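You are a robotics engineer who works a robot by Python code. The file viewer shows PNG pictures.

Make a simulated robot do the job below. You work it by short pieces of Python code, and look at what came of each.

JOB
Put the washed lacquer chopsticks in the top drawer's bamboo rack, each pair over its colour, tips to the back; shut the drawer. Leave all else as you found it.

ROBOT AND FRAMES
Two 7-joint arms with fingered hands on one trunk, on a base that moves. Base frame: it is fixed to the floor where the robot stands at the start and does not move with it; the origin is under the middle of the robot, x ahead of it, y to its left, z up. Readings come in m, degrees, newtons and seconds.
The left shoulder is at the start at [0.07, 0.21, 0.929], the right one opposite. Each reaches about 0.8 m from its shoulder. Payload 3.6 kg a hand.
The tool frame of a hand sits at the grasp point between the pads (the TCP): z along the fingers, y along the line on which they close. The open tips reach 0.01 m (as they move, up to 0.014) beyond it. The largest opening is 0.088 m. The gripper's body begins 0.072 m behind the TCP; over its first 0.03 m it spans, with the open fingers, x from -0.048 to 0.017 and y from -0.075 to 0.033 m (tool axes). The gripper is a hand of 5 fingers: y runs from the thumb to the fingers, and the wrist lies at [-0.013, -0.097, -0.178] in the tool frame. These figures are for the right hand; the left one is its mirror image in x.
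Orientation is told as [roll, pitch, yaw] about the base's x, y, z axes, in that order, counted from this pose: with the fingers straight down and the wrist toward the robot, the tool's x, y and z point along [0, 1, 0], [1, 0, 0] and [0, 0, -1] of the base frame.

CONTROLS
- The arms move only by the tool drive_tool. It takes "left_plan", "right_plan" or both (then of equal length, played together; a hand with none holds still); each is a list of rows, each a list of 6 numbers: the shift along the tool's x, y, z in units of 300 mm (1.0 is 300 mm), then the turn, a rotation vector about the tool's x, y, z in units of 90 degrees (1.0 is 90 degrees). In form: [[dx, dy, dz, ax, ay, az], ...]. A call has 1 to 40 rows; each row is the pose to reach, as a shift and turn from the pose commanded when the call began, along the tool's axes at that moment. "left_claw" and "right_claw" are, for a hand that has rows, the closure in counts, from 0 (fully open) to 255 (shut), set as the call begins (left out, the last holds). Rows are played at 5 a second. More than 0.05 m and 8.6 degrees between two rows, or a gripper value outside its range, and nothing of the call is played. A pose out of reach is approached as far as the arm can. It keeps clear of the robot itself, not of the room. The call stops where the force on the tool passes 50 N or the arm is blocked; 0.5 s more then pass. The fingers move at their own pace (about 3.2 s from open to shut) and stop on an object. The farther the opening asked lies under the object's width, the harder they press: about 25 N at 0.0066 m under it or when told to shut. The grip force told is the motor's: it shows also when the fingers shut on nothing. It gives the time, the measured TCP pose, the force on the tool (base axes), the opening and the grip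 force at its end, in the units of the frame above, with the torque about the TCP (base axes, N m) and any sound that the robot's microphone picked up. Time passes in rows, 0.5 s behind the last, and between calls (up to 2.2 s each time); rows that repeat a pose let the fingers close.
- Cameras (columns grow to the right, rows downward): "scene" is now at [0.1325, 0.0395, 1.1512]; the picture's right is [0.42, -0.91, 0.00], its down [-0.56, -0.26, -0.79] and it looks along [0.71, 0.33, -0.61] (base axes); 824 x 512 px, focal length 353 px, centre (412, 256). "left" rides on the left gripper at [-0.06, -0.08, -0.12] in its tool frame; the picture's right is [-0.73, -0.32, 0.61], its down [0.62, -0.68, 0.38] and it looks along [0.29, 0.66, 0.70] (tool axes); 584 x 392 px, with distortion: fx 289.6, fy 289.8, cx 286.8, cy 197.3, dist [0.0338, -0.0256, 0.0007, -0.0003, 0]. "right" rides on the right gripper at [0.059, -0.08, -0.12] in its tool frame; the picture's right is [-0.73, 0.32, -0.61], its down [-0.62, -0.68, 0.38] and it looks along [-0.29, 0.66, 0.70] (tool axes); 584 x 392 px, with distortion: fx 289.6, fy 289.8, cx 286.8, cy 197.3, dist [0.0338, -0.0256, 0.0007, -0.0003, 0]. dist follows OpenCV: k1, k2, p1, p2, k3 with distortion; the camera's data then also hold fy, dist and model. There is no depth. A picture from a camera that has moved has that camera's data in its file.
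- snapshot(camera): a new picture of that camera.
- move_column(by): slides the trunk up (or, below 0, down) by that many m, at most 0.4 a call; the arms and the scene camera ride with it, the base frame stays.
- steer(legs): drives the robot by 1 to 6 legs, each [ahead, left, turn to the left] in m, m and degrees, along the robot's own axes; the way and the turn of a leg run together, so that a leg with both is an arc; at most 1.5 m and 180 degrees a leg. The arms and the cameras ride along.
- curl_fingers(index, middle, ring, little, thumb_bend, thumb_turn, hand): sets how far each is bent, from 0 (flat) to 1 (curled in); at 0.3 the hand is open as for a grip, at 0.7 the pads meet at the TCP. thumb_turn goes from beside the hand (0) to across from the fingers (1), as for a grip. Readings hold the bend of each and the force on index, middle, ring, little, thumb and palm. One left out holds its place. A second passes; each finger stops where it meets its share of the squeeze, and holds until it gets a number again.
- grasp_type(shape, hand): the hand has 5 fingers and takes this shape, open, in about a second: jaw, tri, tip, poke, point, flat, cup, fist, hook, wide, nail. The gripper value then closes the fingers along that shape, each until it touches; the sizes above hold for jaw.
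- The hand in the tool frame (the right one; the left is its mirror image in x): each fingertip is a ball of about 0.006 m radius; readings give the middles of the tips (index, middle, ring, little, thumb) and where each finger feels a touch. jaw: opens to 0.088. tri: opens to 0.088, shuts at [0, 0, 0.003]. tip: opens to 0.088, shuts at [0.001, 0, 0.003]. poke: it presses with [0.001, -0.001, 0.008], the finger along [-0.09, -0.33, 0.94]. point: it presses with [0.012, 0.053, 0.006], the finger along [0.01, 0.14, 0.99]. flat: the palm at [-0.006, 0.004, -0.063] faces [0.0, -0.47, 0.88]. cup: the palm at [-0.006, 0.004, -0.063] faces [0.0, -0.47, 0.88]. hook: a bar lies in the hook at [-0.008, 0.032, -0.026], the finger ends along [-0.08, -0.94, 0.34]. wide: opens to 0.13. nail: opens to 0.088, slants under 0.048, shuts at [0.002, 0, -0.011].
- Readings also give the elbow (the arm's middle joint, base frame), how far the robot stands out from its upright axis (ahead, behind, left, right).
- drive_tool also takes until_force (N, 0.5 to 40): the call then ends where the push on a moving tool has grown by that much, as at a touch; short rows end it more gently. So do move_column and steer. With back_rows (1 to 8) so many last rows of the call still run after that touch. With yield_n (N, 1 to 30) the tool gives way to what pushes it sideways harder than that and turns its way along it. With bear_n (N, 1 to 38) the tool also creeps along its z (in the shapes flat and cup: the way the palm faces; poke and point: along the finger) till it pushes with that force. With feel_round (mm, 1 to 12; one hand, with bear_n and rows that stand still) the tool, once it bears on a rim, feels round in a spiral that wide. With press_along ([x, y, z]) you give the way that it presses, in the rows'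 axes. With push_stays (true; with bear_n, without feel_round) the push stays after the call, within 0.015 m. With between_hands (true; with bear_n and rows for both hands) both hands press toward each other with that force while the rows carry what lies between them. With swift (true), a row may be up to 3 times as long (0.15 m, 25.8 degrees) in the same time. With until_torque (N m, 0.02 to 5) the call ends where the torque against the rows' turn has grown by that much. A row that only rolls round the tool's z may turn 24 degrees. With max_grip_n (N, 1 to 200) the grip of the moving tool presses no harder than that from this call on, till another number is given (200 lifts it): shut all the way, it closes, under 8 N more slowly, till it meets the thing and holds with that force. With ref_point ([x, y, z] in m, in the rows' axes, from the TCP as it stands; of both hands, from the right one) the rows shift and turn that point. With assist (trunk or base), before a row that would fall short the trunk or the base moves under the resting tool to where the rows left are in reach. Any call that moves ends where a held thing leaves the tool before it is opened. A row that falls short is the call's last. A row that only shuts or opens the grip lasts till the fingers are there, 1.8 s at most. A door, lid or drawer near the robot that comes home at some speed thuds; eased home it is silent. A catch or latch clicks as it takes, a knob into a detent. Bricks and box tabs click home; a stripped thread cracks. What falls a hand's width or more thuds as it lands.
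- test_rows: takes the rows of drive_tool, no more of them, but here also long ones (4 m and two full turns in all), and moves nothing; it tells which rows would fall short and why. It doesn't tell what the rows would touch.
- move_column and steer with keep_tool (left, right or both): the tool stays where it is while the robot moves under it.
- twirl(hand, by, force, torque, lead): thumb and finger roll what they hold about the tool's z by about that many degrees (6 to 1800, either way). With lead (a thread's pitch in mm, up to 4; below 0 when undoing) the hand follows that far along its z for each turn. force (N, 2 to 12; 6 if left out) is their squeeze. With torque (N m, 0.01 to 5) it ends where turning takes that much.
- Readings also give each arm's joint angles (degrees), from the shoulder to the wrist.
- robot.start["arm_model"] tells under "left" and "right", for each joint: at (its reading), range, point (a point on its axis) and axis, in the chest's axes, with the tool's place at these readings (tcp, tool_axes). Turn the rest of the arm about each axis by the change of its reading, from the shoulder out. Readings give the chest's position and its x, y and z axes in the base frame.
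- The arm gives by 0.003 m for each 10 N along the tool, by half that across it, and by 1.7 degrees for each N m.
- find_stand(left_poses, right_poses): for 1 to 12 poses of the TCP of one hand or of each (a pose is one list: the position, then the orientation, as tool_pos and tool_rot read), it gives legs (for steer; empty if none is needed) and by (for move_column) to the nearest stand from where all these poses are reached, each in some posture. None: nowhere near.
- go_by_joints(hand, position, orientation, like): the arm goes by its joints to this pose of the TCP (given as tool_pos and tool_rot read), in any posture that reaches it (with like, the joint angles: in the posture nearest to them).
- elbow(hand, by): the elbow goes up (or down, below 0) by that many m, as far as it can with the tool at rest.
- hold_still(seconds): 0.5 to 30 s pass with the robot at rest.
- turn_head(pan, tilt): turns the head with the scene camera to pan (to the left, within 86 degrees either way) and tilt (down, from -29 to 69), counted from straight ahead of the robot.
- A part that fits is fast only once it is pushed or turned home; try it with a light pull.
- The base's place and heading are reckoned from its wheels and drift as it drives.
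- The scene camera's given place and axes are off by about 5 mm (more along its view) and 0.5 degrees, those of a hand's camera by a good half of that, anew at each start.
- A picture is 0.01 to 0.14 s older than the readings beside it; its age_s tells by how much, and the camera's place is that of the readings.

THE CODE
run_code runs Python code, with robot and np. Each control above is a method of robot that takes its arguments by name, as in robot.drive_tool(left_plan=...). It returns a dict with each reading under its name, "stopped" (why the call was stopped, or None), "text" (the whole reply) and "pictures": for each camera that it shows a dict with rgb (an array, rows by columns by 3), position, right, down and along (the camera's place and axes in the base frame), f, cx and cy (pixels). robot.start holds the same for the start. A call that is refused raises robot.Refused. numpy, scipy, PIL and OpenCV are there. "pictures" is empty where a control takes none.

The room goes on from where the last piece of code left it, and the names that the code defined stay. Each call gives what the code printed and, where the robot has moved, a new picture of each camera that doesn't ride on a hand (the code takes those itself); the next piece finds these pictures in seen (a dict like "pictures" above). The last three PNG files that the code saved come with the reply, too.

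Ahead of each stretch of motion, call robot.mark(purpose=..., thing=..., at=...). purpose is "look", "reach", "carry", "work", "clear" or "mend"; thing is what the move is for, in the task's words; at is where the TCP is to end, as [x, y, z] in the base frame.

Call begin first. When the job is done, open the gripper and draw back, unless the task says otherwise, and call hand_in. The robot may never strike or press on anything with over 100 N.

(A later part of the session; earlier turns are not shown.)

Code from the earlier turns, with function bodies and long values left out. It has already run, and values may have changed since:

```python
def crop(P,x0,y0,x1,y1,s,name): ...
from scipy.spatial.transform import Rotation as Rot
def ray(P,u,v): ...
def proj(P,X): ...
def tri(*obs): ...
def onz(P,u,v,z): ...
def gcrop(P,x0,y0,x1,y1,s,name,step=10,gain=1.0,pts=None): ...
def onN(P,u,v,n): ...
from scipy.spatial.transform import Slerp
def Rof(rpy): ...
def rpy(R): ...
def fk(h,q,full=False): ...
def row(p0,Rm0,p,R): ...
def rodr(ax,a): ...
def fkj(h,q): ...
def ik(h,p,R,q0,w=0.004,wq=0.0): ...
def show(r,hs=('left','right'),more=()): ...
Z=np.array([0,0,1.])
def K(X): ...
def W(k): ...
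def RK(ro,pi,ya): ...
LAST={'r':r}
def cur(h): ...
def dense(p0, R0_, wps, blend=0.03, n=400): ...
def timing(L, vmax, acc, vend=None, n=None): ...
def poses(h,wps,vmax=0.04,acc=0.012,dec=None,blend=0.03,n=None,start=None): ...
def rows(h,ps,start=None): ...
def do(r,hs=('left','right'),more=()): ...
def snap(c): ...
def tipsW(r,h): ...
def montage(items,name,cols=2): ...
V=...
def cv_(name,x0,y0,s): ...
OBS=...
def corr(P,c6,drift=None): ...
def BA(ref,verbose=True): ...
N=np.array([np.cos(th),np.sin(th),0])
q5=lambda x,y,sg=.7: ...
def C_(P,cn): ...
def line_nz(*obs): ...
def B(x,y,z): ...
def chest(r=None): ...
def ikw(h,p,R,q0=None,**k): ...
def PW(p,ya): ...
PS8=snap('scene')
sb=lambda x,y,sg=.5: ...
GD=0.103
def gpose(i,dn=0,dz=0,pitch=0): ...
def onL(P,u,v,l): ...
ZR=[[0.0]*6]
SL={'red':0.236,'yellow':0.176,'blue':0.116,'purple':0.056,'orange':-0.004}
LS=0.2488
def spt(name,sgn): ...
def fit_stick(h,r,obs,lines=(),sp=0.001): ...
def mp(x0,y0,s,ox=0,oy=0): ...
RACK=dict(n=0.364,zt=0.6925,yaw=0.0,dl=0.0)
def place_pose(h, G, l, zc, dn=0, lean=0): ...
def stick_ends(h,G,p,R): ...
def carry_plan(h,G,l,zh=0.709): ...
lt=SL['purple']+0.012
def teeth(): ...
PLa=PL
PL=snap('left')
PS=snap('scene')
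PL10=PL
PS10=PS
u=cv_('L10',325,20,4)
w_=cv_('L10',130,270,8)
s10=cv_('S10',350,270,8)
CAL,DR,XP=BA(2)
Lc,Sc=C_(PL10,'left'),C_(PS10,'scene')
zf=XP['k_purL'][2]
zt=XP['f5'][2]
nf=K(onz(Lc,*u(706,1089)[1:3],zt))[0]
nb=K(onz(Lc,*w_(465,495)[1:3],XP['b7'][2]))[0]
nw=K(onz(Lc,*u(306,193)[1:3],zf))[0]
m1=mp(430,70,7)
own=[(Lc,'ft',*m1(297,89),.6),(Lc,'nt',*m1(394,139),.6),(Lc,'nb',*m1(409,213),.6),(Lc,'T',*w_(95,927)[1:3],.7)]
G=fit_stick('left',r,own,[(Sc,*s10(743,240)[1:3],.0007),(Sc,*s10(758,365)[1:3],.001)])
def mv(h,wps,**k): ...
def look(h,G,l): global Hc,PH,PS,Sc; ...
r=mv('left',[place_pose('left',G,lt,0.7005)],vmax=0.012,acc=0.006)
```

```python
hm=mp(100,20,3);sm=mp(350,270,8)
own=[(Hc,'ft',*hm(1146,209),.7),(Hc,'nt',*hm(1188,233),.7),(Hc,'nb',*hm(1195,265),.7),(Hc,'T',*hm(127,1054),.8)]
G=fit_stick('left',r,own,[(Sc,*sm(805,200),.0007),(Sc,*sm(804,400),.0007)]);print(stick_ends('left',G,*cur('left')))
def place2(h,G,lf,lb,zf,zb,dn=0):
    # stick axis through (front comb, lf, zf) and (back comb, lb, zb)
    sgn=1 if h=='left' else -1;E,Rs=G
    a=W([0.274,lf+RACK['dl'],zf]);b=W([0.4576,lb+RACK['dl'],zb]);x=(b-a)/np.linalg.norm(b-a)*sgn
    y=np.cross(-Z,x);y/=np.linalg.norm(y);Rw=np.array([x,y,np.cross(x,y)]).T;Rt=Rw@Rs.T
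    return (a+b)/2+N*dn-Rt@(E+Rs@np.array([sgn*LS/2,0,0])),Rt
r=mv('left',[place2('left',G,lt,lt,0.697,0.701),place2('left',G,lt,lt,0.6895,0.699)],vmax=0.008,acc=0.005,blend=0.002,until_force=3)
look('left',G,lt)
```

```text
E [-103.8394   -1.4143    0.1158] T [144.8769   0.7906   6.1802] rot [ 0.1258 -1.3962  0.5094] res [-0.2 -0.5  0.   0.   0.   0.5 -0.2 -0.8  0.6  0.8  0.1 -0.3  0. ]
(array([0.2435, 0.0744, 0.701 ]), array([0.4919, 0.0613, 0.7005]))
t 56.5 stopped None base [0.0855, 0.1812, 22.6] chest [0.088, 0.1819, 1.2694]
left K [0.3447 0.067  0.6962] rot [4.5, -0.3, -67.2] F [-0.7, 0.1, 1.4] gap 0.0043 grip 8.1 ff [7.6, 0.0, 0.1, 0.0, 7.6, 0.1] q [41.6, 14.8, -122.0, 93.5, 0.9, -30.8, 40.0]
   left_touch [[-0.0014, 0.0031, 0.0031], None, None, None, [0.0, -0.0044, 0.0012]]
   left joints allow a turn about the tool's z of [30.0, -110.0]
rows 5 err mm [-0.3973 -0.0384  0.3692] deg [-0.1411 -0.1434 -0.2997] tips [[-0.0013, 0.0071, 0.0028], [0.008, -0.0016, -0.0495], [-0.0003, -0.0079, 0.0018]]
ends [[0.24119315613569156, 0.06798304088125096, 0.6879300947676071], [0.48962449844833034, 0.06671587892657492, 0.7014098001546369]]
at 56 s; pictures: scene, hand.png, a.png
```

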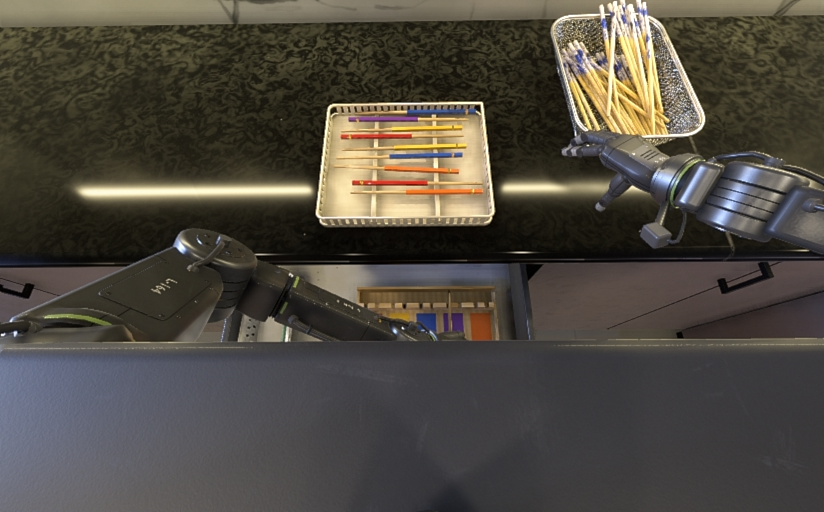

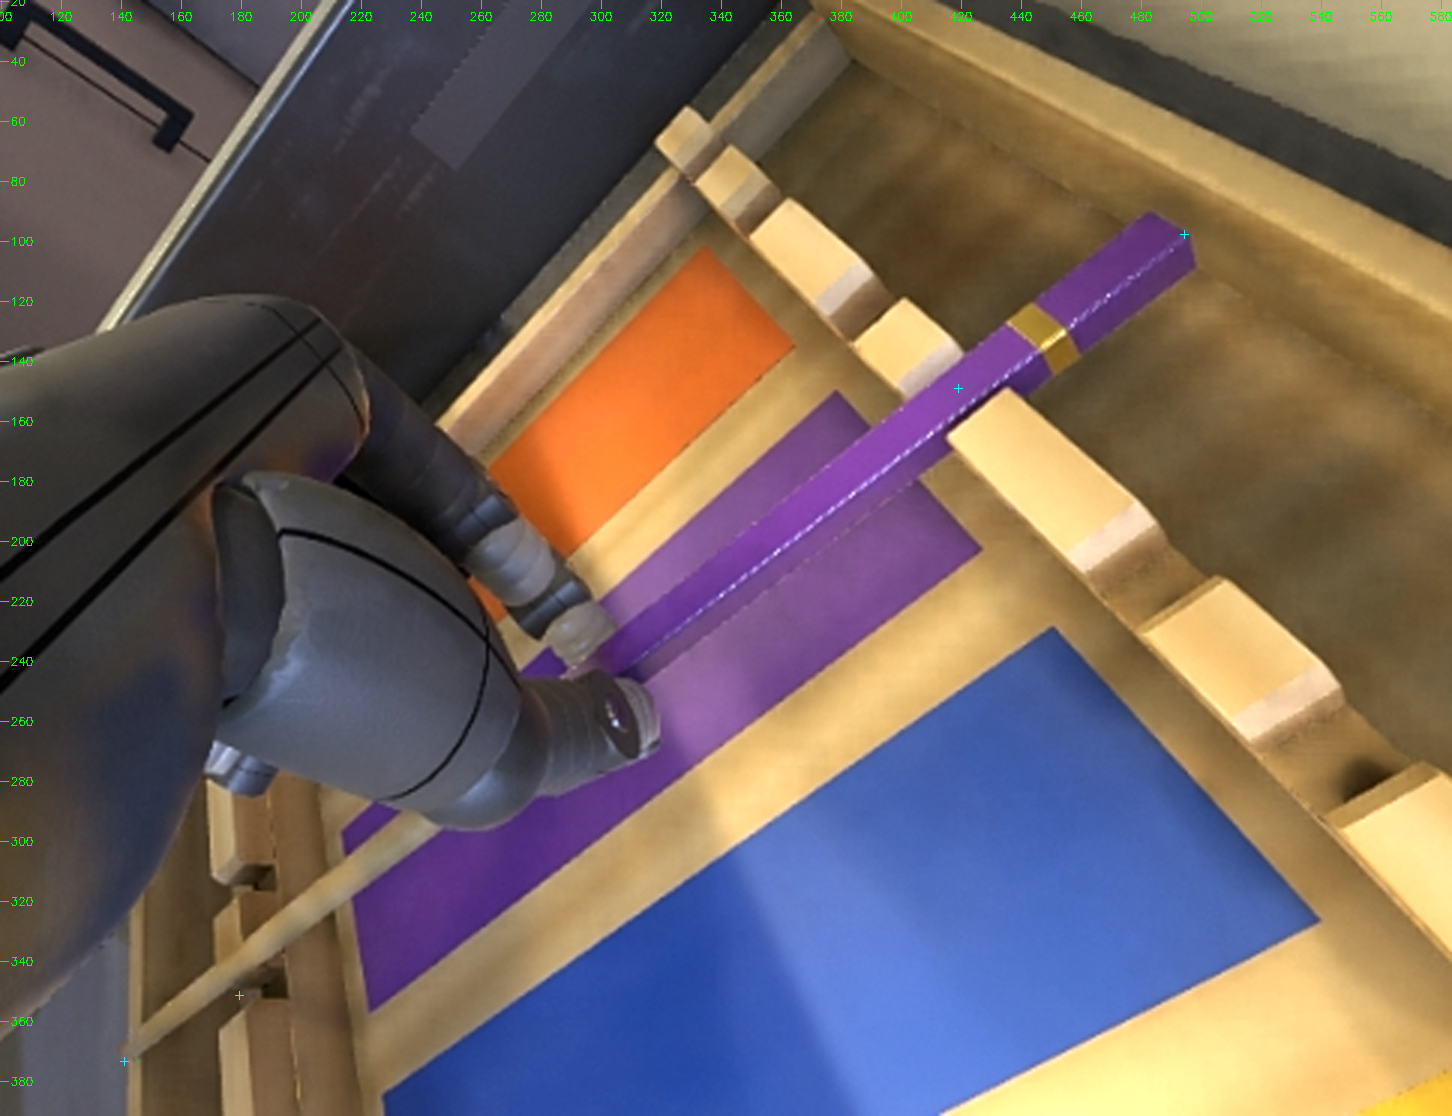

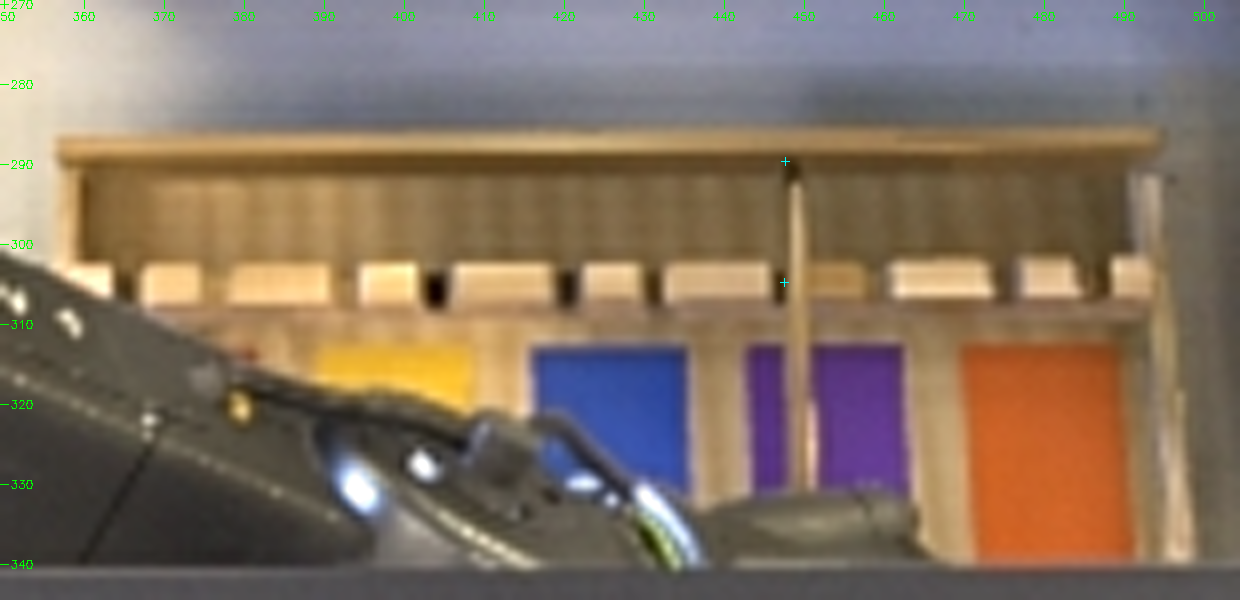

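```python
r=mv('left',[place2('left',G,lt,lt+0.002,0.6895,0.696),place2('left',G,lt,lt+0.002,0.6885,0.688)],vmax=0.008,acc=0.004,blend=0.001,until_force=3)
look('left',G,lt)
```

```text
t 57.8 stopped None base [0.0855, 0.1812, 22.6] chest [0.0881, 0.1819, 1.2694]
left K [0.3455 0.066  0.6908] rot [1.2, -0.1, -66.1] F [1.4, 0.4, 0.0] gap 0.0043 grip 8.4 ff [7.5, 0.0, 0.0, 0.0, 7.4, 0.0] q [42.4, 14.2, -122.5, 91.5, 4.7, -27.9, 40.5]
   left_touch [[-0.0009, 0.0032, 0.0031], None, None, None, [-0.0005, -0.0041, 0.0023]]
   left joints allow a turn about the tool's z of [30.0, -110.0]
rows 4 err mm [ 0.2645 -1.791  -0.1541] deg [0.0297 0.0402 0.1677] tips [[-0.0013, 0.0071, 0.0028], [0.008, -0.0016, -0.0495], [-0.0003, -0.0079, 0.0018]]
ends [[0.2416730001305955, 0.06505136739081635, 0.6885070899903607], [0.49044778395727395, 0.06848990972974711, 0.687656585097463]]
at 58 s; pictures: scene, hand.png, a.png
```

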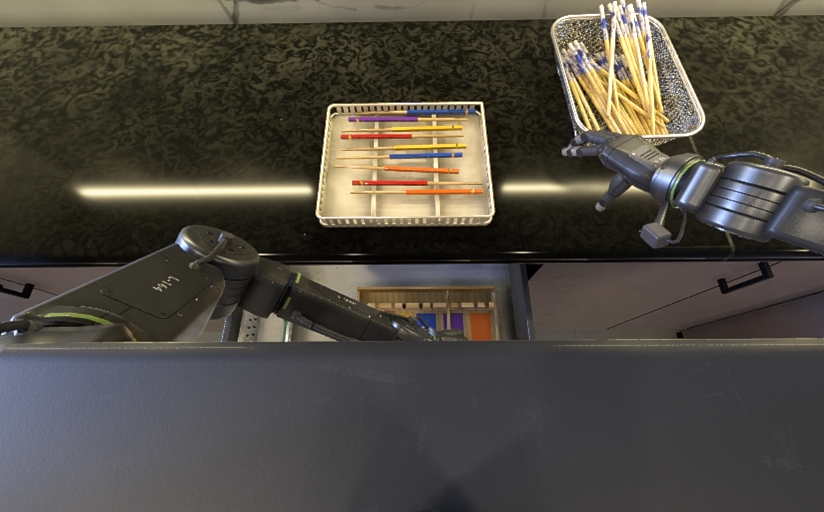

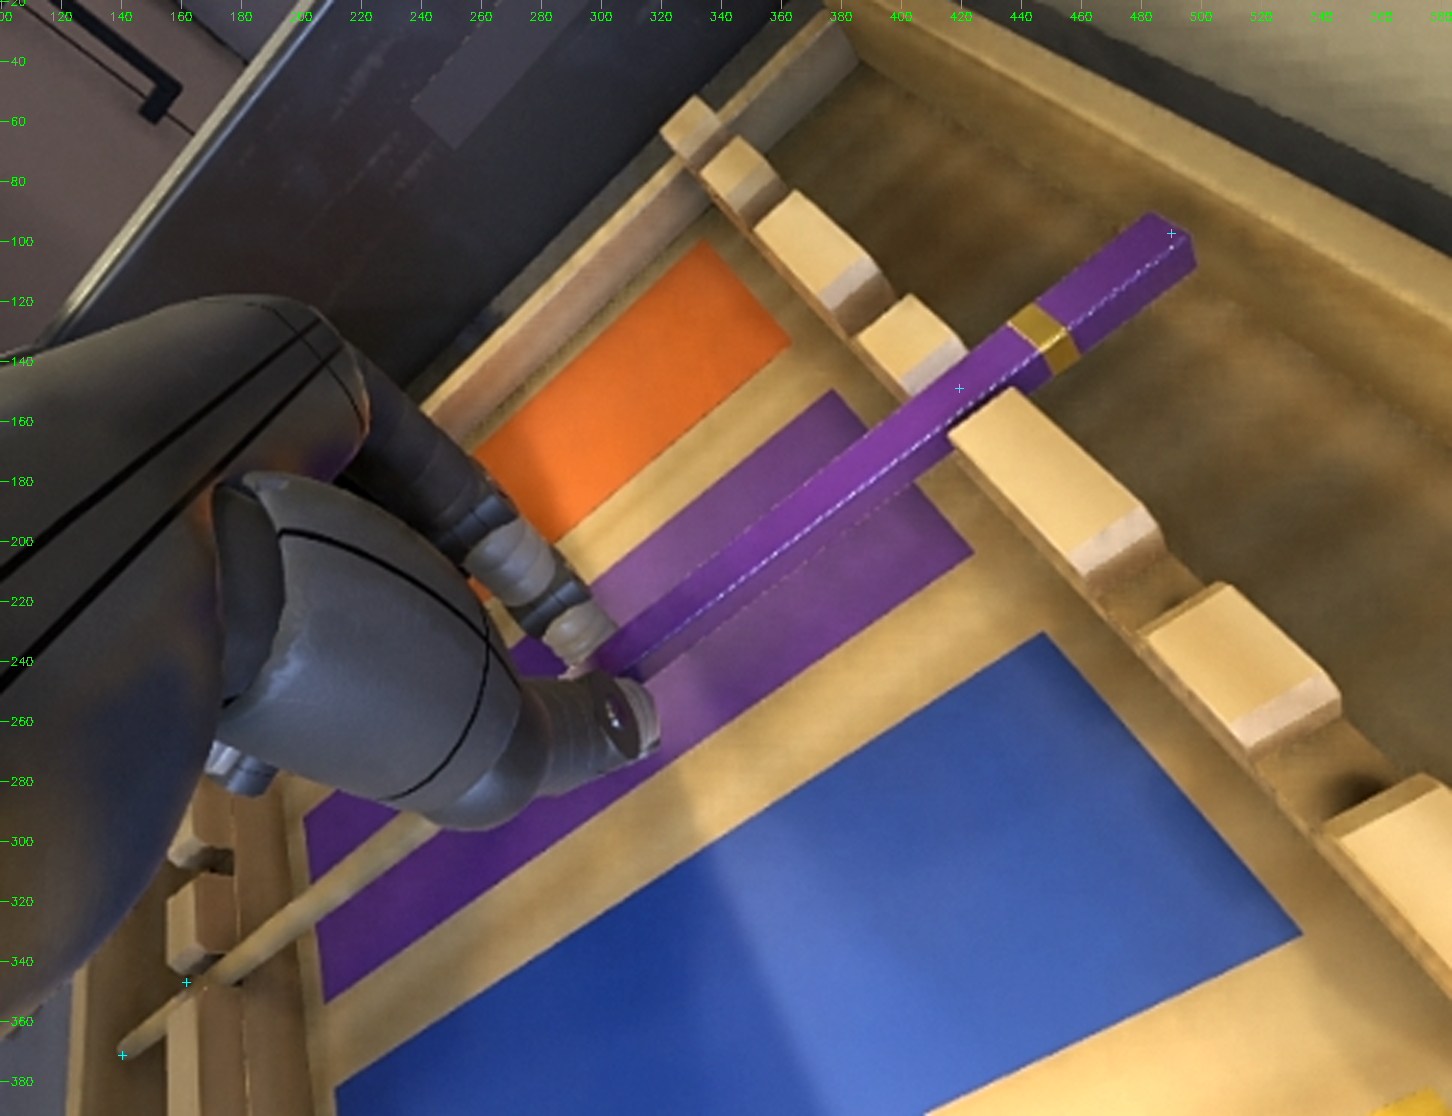

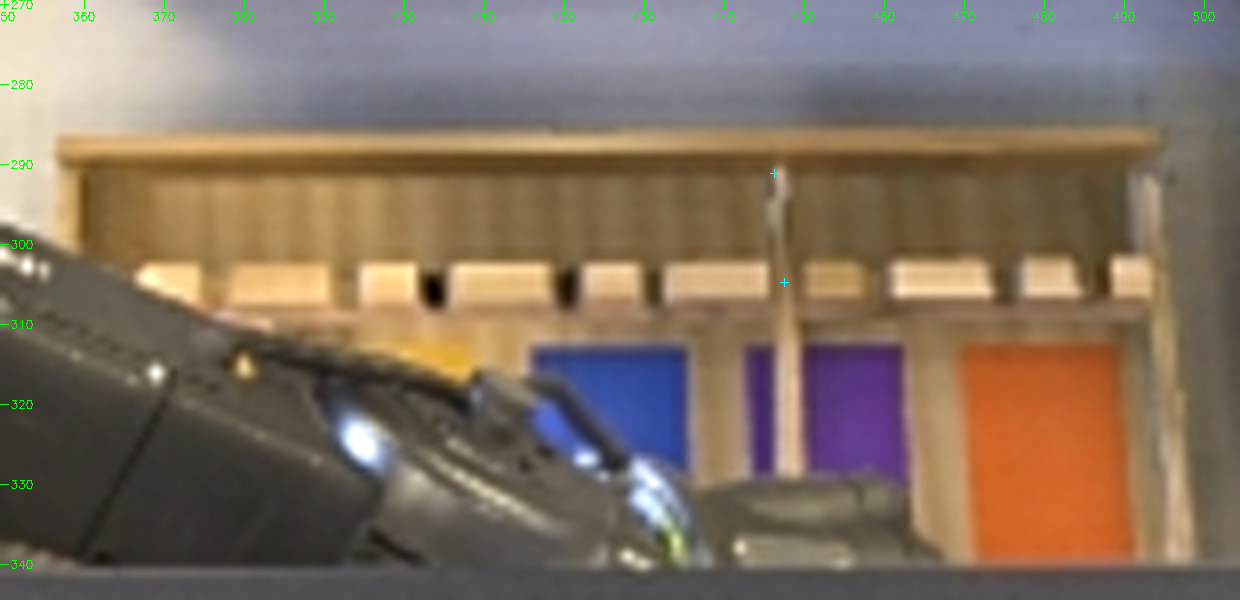

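```python
robot.mark(purpose='clear',thing='purple lacquer chopstick',at=list(cur('left')[0]+Z*0.18))
r=do(robot.drive_tool(left_plan=ZR,left_claw=213),('left',),('left_fingertips',))
look('left',G,lt)
```

```text
t 59.5 stopped None base [0.0855, 0.1812, 22.6] chest [0.0881, 0.1819, 1.2694]
left K [0.3458 0.0662 0.6906] rot [1.2, -0.1, -66.1] F [0.3, 0.3, 1.4] gap 0.014 grip 0.0 ff [0.0, 0.0, 0.1, 0.0, 0.0, 0.0] q [42.4, 14.2, -122.5, 91.5, 4.8, -27.8, 40.5]
   left_mean force [0.02, -0.03, -0.18]
   right_mean force [0.13, 0.05, 0.05]
   left joints allow a turn about the tool's z of [30.0, -110.0]
left_fingertips [[0.0001, 0.0141, 0.0037], [0.006, -0.0024, -0.0408], [0.0211, -0.0057, -0.048], [0.0313, -0.0057, -0.0546], [0.0006, -0.0138, 0.0018]]
ends [[0.24197293077081602, 0.06525147139141829, 0.6883070899903607], [0.49074771459749444, 0.06869001373034911, 0.687456585097463]]
at 59 s; pictures: scene, hand.png, a.png
```

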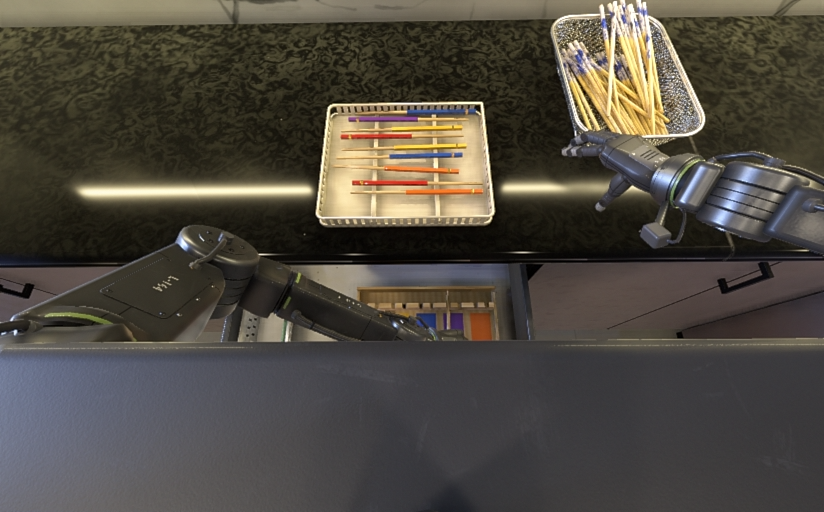

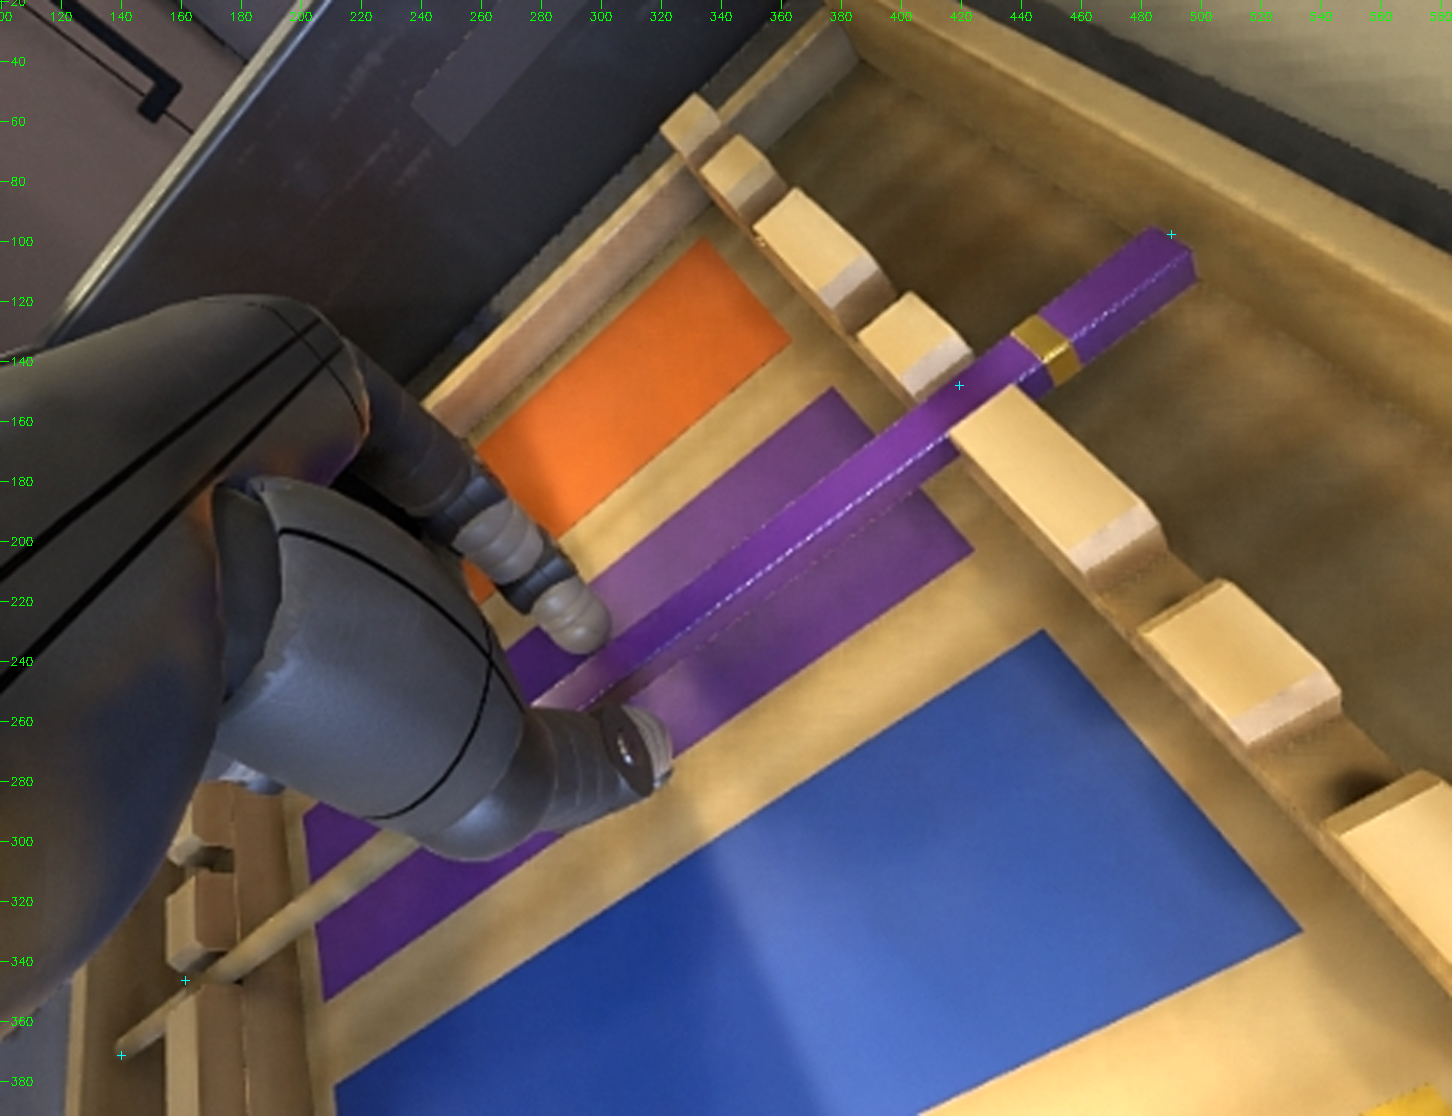

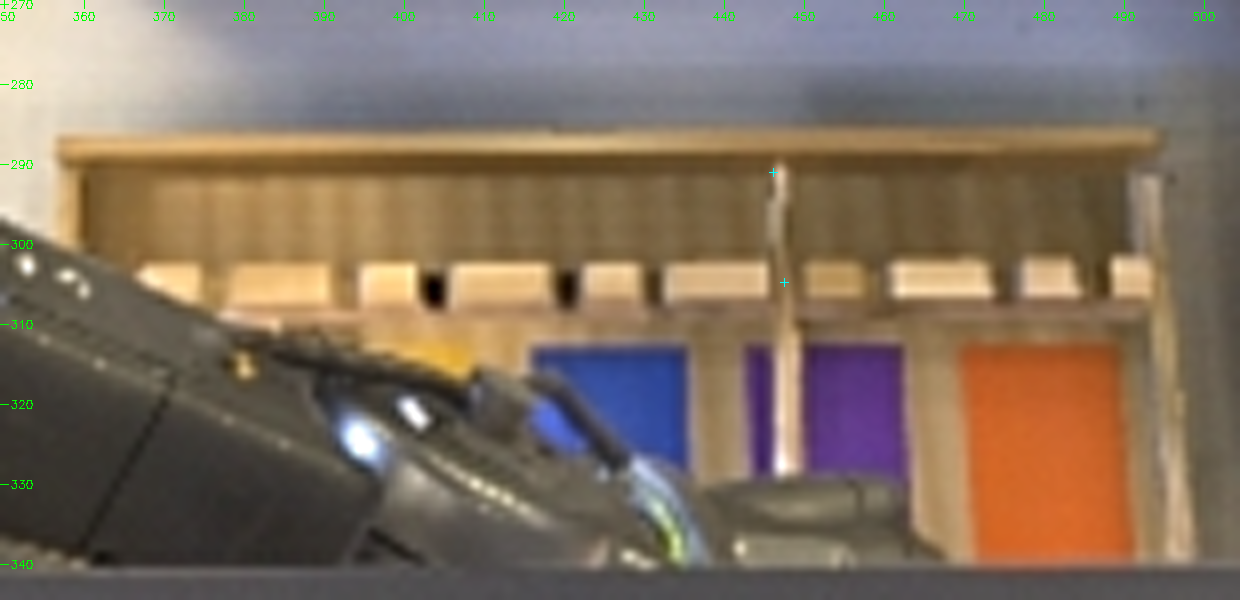

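```python
COL={0:'purple',1:'orange',2:'red',3:'orange',4:'blue',5:'yellow',6:'red',7:'yellow',8:'purple',9:'blue'}
ST={i:(K(XP[f'E{i}']),K(XP[f'T{i}'])) for i in range(1,10)}
ZS=float(np.mean([XP[f'{k}{i}'][2] for i in range(10) for k in 'EM']));print('ZS',ZS)
from scipy.ndimage import map_coordinates
def samp(P,uv): return np.stack([map_coordinates(P['rgb'][...,c].astype(float),[uv[:,1],uv[:,0]],order=1) for c in range(3)],1)
def score(c,col):
    c=c/np.maximum(c.sum(1,keepdims=True),30)
    return {'orange':c[:,0]-c[:,1],'red':c[:,0]-c[:,1],'blue':c[:,2]-c[:,0],'yellow':c[:,1]-c[:,2],'purple':c[:,2]-c[:,1]}[col]
def meas(P,i):
    E,T=ST[i];u=(T-E);u[2]=0;u/=np.linalg.norm(u);E=np.r_[E[:2],ZS];off=np.linspace(-0.011,0.011,89);out=[]
    for s_ in np.arange(0.03,0.136,0.004):
        pts=E+u*s_+np.outer(off,[1,0,0]);sc=score(samp(P,proj(P,W(pts))),COL[i]);bg=np.percentile(sc,20);pk=np.percentile(sc,90)
        if pk-bg<0.07: continue
        w=np.clip((sc-bg)/(pk-bg)-0.25,0,0.35);out.append((s_,(w@off)/w.sum()))
    if len(out)<8: return None
    o=np.array(out);b,a=np.polyfit(o[:,0]-GD,o[:,1],1);return a,b,len(o)
def survey(P,ids):
    for i in ids:
        m=meas(P,i);m0=meas(C_(PS8,'scene'),i)
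        if m: print(i,COL[i],gpose(i)[0],'yaw %.1f'%gpose(i)[1],'off %.1f mm %.2f deg n=%d'%(m[0]*1000,np.degrees(m[1]),m[2]),'(first %.1f %.2f)'%(m0[0]*1000,np.degrees(m0[1])) if m0 else '')
survey(Sc,range(1,10))
```

```text
ZS 0.8806647576347766
1 orange [0.6271 0.1131 0.879 ] yaw 1.4 off 0.2 mm 1.32 deg n=27 (first -0.5 0.22)
2 red [0.6465 0.1555 0.8807] yaw -1.2 off 1.3 mm 0.27 deg n=27 (first 1.5 0.56)
3 orange [0.6785 0.1564 0.8807] yaw -3.6 off 1.3 mm 0.43 deg n=27 (first 1.4 0.40)
4 blue [0.7092 0.1474 0.8809] yaw 1.1 off 2.0 mm -0.15 deg n=27 (first 2.1 -0.11)
5 yellow [0.7307 0.1384 0.8805] yaw 1.1 off 1.2 mm -0.22 deg n=27 (first 1.3 -0.28)
6 red [0.7587 0.185  0.8808] yaw 0.3 off 1.4 mm -0.66 deg n=27 (first 1.5 -0.68)
7 yellow [0.7769 0.1438 0.8808] yaw 1.2 off 2.0 mm 0.09 deg n=27 (first 2.1 0.12)
8 purple [0.8024 0.172  0.881 ] yaw -0.5 off 3.7 mm 0.36 deg n=27 (first 3.8 0.20)
9 blue [0.8225 0.1122 0.8806] yaw -0.2 off 1.7 mm -0.57 deg n=27 (first 1.7 -0.65)
at 59 s; pictures: none, as the robot has not moved
```

```python
ST0={i:(np.r_[ST[i][0][:2],ZS],np.r_[ST[i][1][:2],ZS]) for i in ST};ST=dict(ST0)
M0={i:meas(C_(PS8,'scene'),i) for i in ST}
def update(P,ids):
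    for i in ids:
        for it in range(3):
            m=meas(P,i)
            if not m or m[2]<24: print(i,'not seen',m);break
            a,b=m[0]-M0[i][0],m[1]-M0[i][1];E,T=ST[i]
            ST[i]=(E+[a-b*GD,0,0],T+[a+b*(LS-GD),0,0])
        print(i,COL[i],gpose(i)[0],'yaw %.1f'%gpose(i)[1],'moved',((ST[i][0]-ST0[i][0])[0]*1000).round(1),((ST[i][1]-ST0[i][1])[0]*1000).round(1))
update(Sc,[1,2])
def pick_pose(h,i,dn,dz):
    g,ya=gpose(i);R=RK(0,-4,ya+(2.5 if h=='left' else -2.5));ix=np.array(LAST['r'][h+'_fingertips'][0])*[0,1,1]
    return W(g+[dn,0,dz])-R@ix,R
def run(h,pl,**kw):
    tx=robot.test_rows(**{h+'_plan':rows(h,pl)})['text']
    if not tx.startswith('every'): print('NOT RUN',len(pl),tx);return None
    if 'claw' in kw: kw[h+'_claw']=kw.pop('claw')
    r=do(robot.drive_tool(**{h+'_plan':rows(h,pl)},**kw),(h,))
    p,R=cur(h);print('rows',len(pl),'err mm',K(p-pl[-1][0])*1000,'deg',K(np.degrees(Rot.from_matrix(R@pl[-1][1].T).as_rotvec())),'tips',np.array(r[h+'_fingertips'])[[0,4]].tolist());return r
def back_wps(h,tgt):
    p,Rc=cur(h);k0=K(p);k1=K(tgt[0]);sl=Slerp([0,1],Rot.from_matrix([Rc,tgt[1]]))
    return [(p+Z*0.04,Rc),(W([0.40,k0[1]+(k1[1]-k0[1])*0.3,0.86]),sl(0.3).as_matrix()),(W([0.51,k0[1]+(k1[1]-k0[1])*0.65,max(0.925,k1[2]-0.03)]),sl(0.65).as_matrix()),tgt]
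def look_tray(h,ids):
    global PH,PO,Hc,Oc,PS,Sc
    o='right' if h=='left' else 'left';PH=snap(h);PO=snap(o);PS=snap('scene');Hc=C_(PH,h);Oc=C_(PO,o);Sc=C_(PS,'scene')
    pts=W(np.array([ST[i][0]+(ST[i][1]-ST[i][0])*f for i in ids for f in(0,0.414,0.579,1)]))
    gcrop(PH,*((100,20,584,392) if h=='left' else (0,20,484,392)),2,'hand.png',step=20,gain=1.1,pts=proj(Hc,pts))
    gcrop(PO,*((0,0,300,220) if h=='left' else (284,0,584,300)),3,'other.png',step=20,pts=proj(Oc,pts))
hv=pick_pose('left',1,0.0103,0.022)
robot.mark(purpose='reach',thing='orange lacquer chopstick',at=list(pick_pose('left',1,0.008,0)[0]))
wps=back_wps('left',(hv[0]+Z*0.016-N*0.01,hv[1]))+[hv]
r=run('left',poses('left',wps,vmax=0.04,acc=0.008,dec=0.006,blend=0.04))
look_tray('left',[1,2,3])
```

```text
1 orange [0.6279 0.1132 0.8807] yaw 0.3 moved -1.2 3.6
2 red [0.6464 0.1555 0.8807] yaw -1.5 moved 0.4 -0.9
t 64.0 stopped None base [0.0855, 0.1812, 22.6] chest [0.088, 0.1832, 1.269]
left K [0.6228 0.1139 0.9058] rot [0.1, -4.1, 25.5] F [0.4, 1.0, 0.0] gap 0.0141 grip 0.0 ff [0.0, 0.0, 0.0, 0.1, 0.0, 0.1] q [80.0, 11.8, -115.7, 103.5, 31.3, -78.6, 113.5]
   left joints allow a turn about the tool's z of [180.0, -90.0]
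rows 20 err mm [-1.0751  1.4327  0.4278] deg [ 0.1046 -0.095   0.1487] tips [[0.0, 0.0125, 0.0041], [0.0006, -0.0138, 0.0018]]
at 64 s; pictures: scene, hand.png, other.png
```

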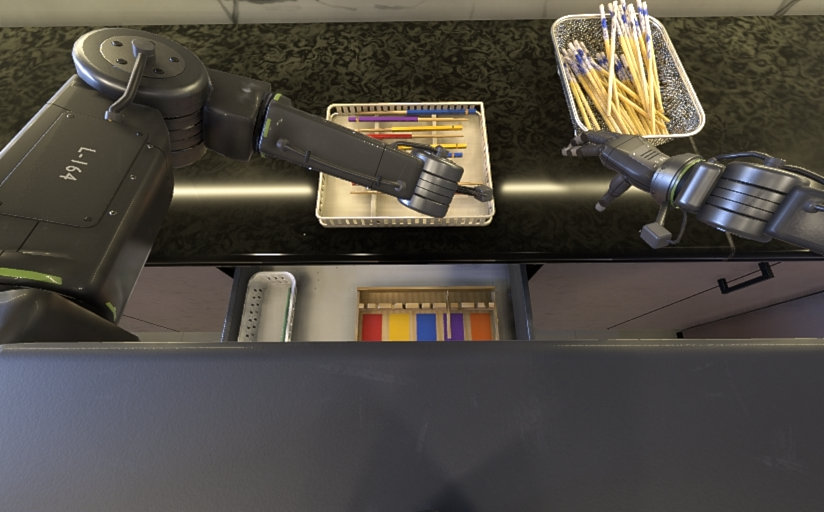

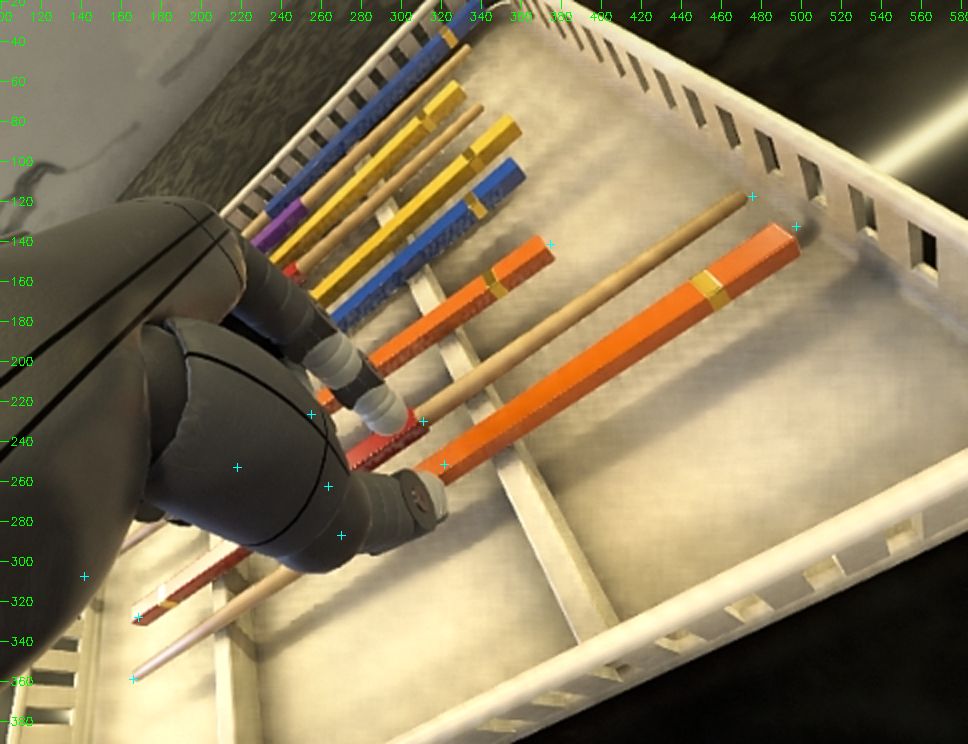

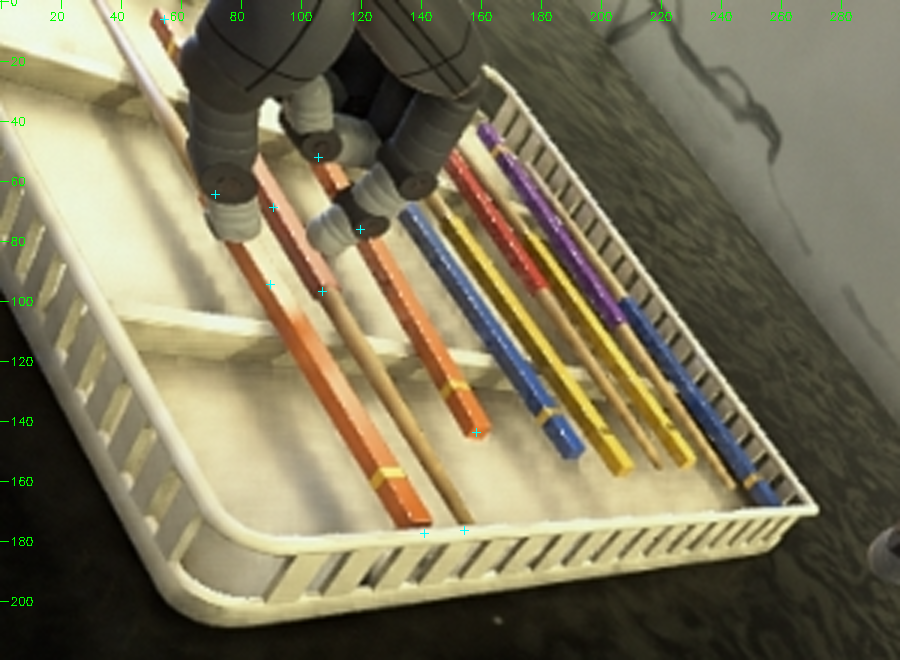

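```python
def down_pinch(h,i,d0=0.0097,d1=0.0062,F=5,show_=True):
    wps=[pick_pose(h,i,d0,0.011),pick_pose(h,i,d0,0.0048),pick_pose(h,i,d1,0.0)]
    r=run(h,poses(h,wps,vmax=0.006,acc=0.004,dec=0.003,blend=0.001),until_force=4)
    if r is None or r['stopped']: return r,False
    print('tips',K(tipsW(r,h)[[0,4]]).round(4).tolist())
    r=do(robot.drive_tool(**{h+'_plan':ZR,h+'_claw':255},max_grip_n=F),(h,),(h+'_fingertips',))
    return r,r[h+'_finger_gap']>0.0025 and r[h+'_grip_force']>F*0.6
r,ok=down_pinch('left',1)
if ok:
    lt=SL['orange']-0.012
    robot.mark(purpose='carry',thing='orange lacquer chopstick',at=list(W([0.345,lt,0.69])))
    p,Rc=cur('left');r=run('left',poses('left',[(p+Z*0.035-N*0.004,Rc)],vmax=0.012,acc=0.005))
look_tray('left',[2,3])
gcrop(PH,100,20,584,392,3,'hand.png',step=20,gain=1.1)
```

```text
t 65.5 stopped None base [0.0855, 0.1812, 22.6] chest [0.088, 0.1831, 1.269]
left K [0.6219 0.1117 0.8836] rot [0.1, -4.2, 25.5] F [0.4, 0.6, 0.6] gap 0.0141 grip 0.0 ff [0.1, 0.0, 0.0, 0.1, 0.0, 0.0] q [77.2, 11.0, -116.7, 100.7, 28.8, -77.4, 114.0]
   left joints allow a turn about the tool's z of [90.0, -90.0]
rows 5 err mm [ 0.5362 -0.8585 -0.2828] deg [ 0.1095 -0.1948  0.1488] tips [[0.0, 0.0125, 0.0041], [0.0006, -0.0138, 0.0018]]
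tips [[0.6346, 0.1123, 0.8804], [0.6082, 0.1116, 0.8808]]
t 67.0 stopped None base [0.0855, 0.1812, 22.6] chest [0.088, 0.1831, 1.269]
left K [0.6217 0.1111 0.8842] rot [0.1, -4.2, 25.5] F [-0.7, 0.0, -0.7] gap 0.0027 grip 5.0 ff [5.1, 0.0, 0.0, 0.0, 5.0, 0.1] q [77.1, 11.0, -116.7, 100.7, 28.7, -77.3, 114.1]
   left_mean force [-0.05, 0.21, 0.14]
   left_touch [[-0.0004, 0.0033, 0.0046], None, None, None, [0.0002, -0.0057, 0.0029]]
   right_mean force [-0.09, 0.08, 0.05]
   left joints allow a turn about the tool's z of [90.0, -90.0]
left_fingertips [[-0.0015, 0.0061, 0.004], [0.0073, -0.0032, -0.0449], [0.0209, -0.0058, -0.0511], [0.0305, -0.0064, -0.0563], [-0.0001, -0.0087, 0.0018]]
t 68.5 stopped None base [0.0855, 0.1812, 22.6] chest [0.088, 0.183, 1.2695]
left K [0.6183 0.1111 0.918 ] rot [0.1, -4.2, 25.5] F [0.7, 0.0, -0.1] gap 0.0025 grip 5.0 ff [5.1, 0.0, 0.0, 0.1, 5.1, 0.1] q [82.5, 11.5, -116.3, 105.6, 33.2, -79.2, 114.8]
   left_touch [[-0.0012, 0.0022, 0.0039], None, None, None, [0.0003, -0.0048, 0.003]]
   left joints allow a turn about the tool's z of [190.0, -90.0]
rows 5 err mm [ 0.5461  0.0296 -1.2   ] deg [ 0. -0.  0.] tips [[-0.0015, 0.0061, 0.004], [0.0006, -0.01, 0.0015]]
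at 68 s; pictures: scene, other.png, hand.png
```

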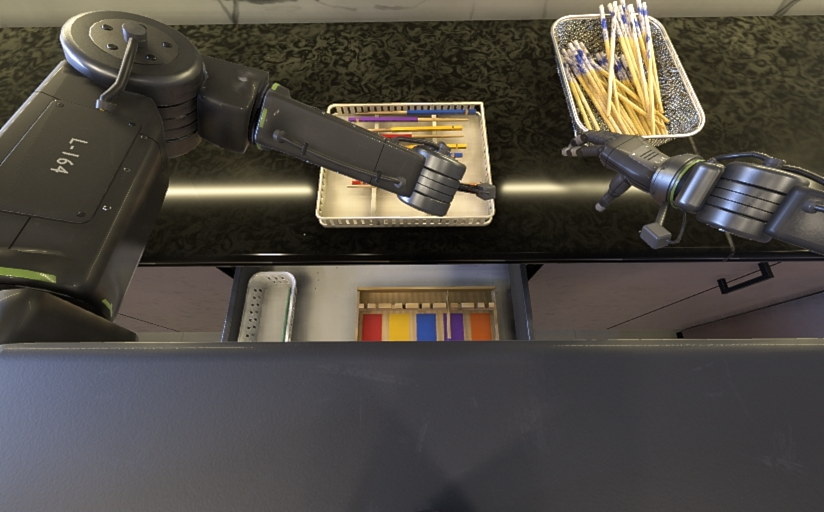

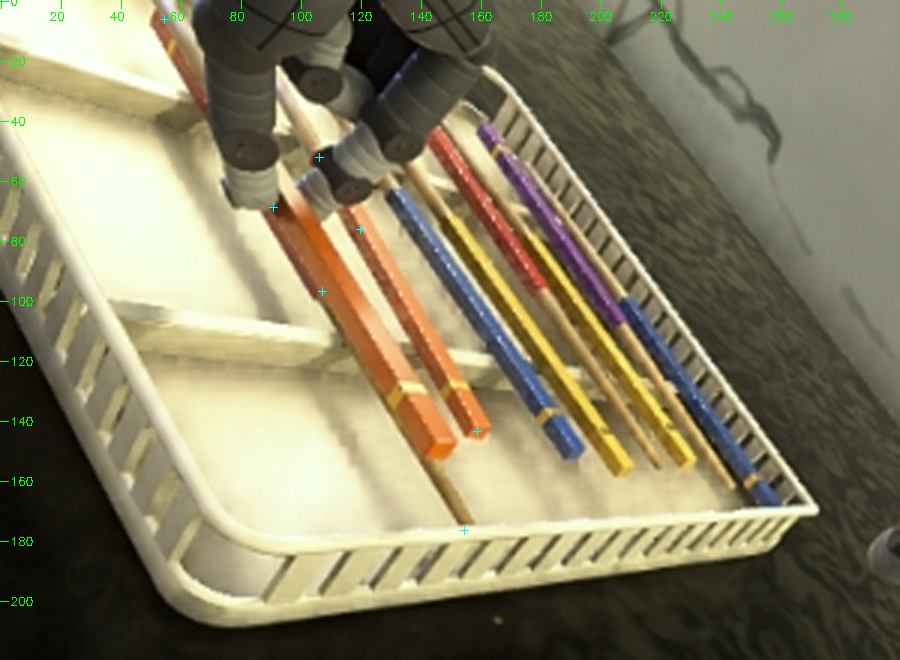

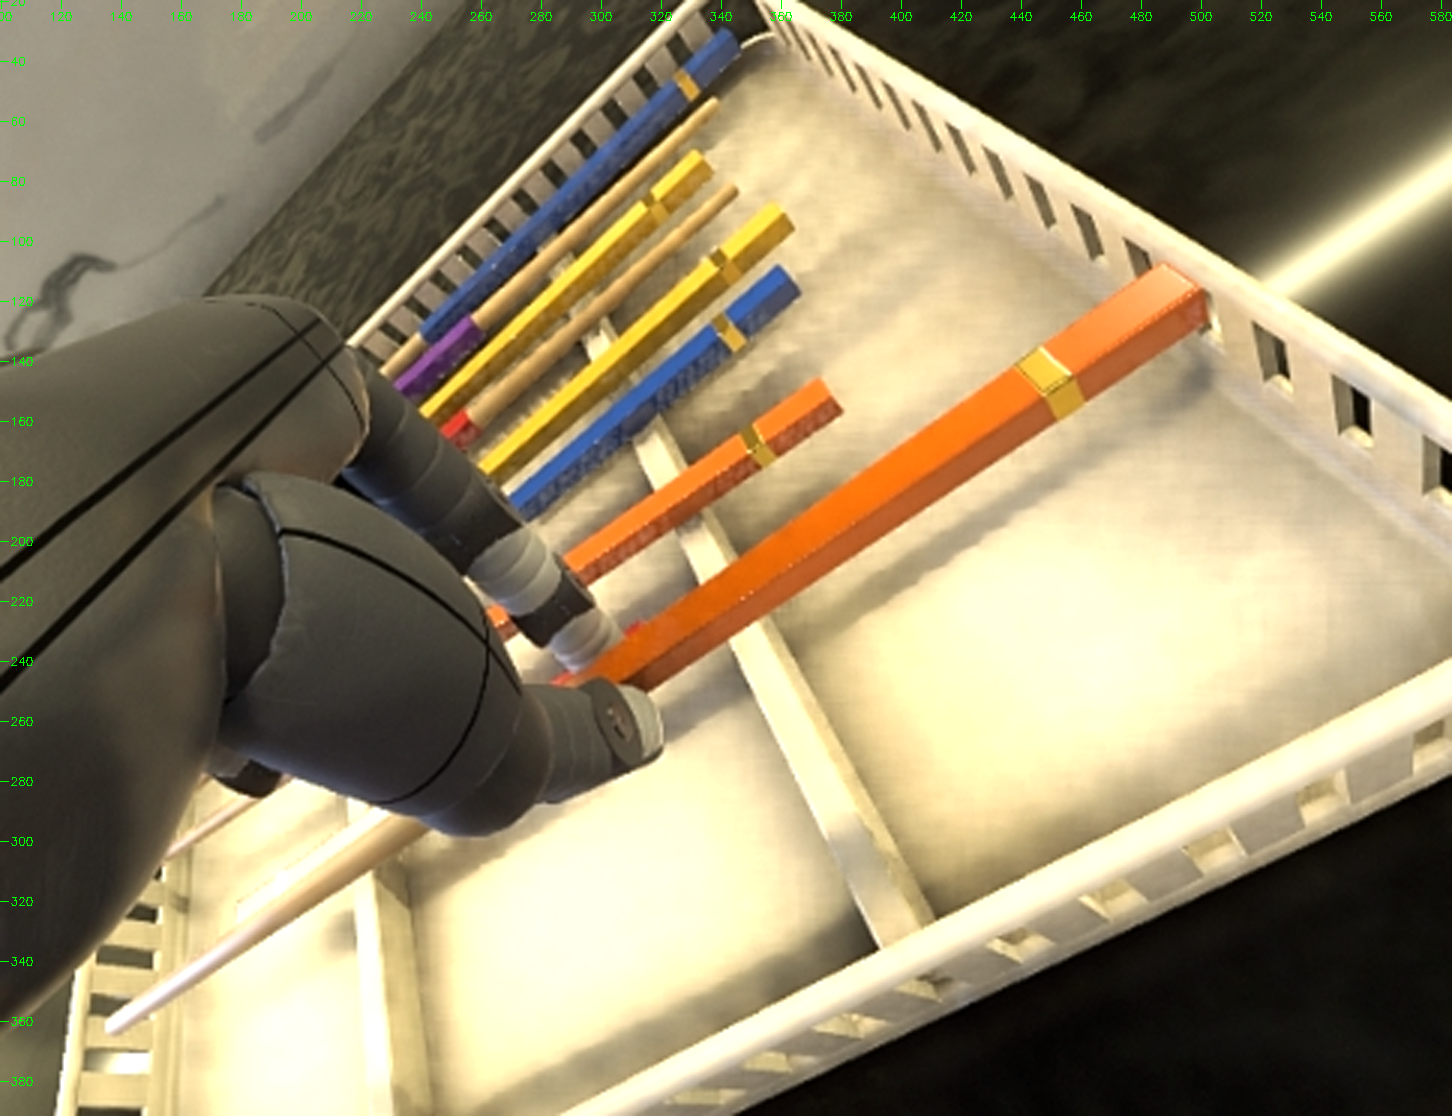

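```python
def fit_own(h,ft,nt,nb,T,extra=(),lines=()):
    m=mp(100 if h=='left' else 0,20,3)
    G=fit_stick(h,LAST['r'],[(Hc,'ft',*m(*ft),.7),(Hc,'nt',*m(*nt),.7),(Hc,'nb',*m(*nb),.7)]+([(Hc,'T',*m(*T),.8)] if T else [])+list(extra),lines)
    print('ends',stick_ends(h,G,*cur(h)));return G
om=mp(0,0,3)
G=fit_own('left',(1165,259),(1206,286),(1212,321),(108,1028),[(Oc,'E',*om(440,451),1)])
def check(h,G,pl):
    ok=True
    for p_,R_ in pl:
        E,T=stick_ends(h,G,p_,R_)
        for X in (E,T,(E+T)/2):
            if (X[0]>0.555 and X[2]<0.903) or (X[0]>0.493 and 0.80<X[2]<0.875) or (X[0]<0.227 and X[2]<0.835): ok=False;print('near',X)
    return ok
pl=carry_plan('left',G,lt,0.704)
if check('left',G,pl):
    r=run('left',pl);look('left',G,lt)
```

```text
E [-99.2295  -7.2914   0.9091] T [148.9162  10.4209   4.2884] rot [ 2.9633 -0.6731  4.1018] res [-0.2 -0.2 -0.2  0.7  0.7 -0.   0.1  0.3  0.7 -0.3 -1.7  0.6  0.3]
ends (array([0.6161, 0.0117, 0.9164]), array([0.6214, 0.2604, 0.9147]))
t 74.0 stopped None base [0.0855, 0.1812, 22.6] chest [0.088, 0.1824, 1.2694]
left K [ 0.3379 -0.0145  0.7089] rot [0.3, -3.0, -63.7] F [0.5, -0.5, -0.7] gap 0.0025 grip 5.0 ff [5.1, 0.1, 0.0, 0.0, 5.0, 0.1] q [39.2, 4.0, -118.2, 85.4, 8.3, -30.9, 40.2]
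   left_touch [[-0.0015, 0.0021, 0.004], None, None, None, [0.0001, -0.0055, 0.0033]]
   left joints allow a turn about the tool's z of [30.0, -90.0]
rows 26 err mm [-2.9856  2.1321  2.6319] deg [-0.0332  0.265  -0.4019] tips [[-0.0015, 0.0061, 0.004], [0.0006, -0.01, 0.0015]]
ends [[0.23840803378909128, -0.01367128481034233, 0.7070917426238453], [0.4871992527330135, -0.015416737944437743, 0.7059416253454599]]
at 74 s; pictures: scene, hand.png, a.png
```

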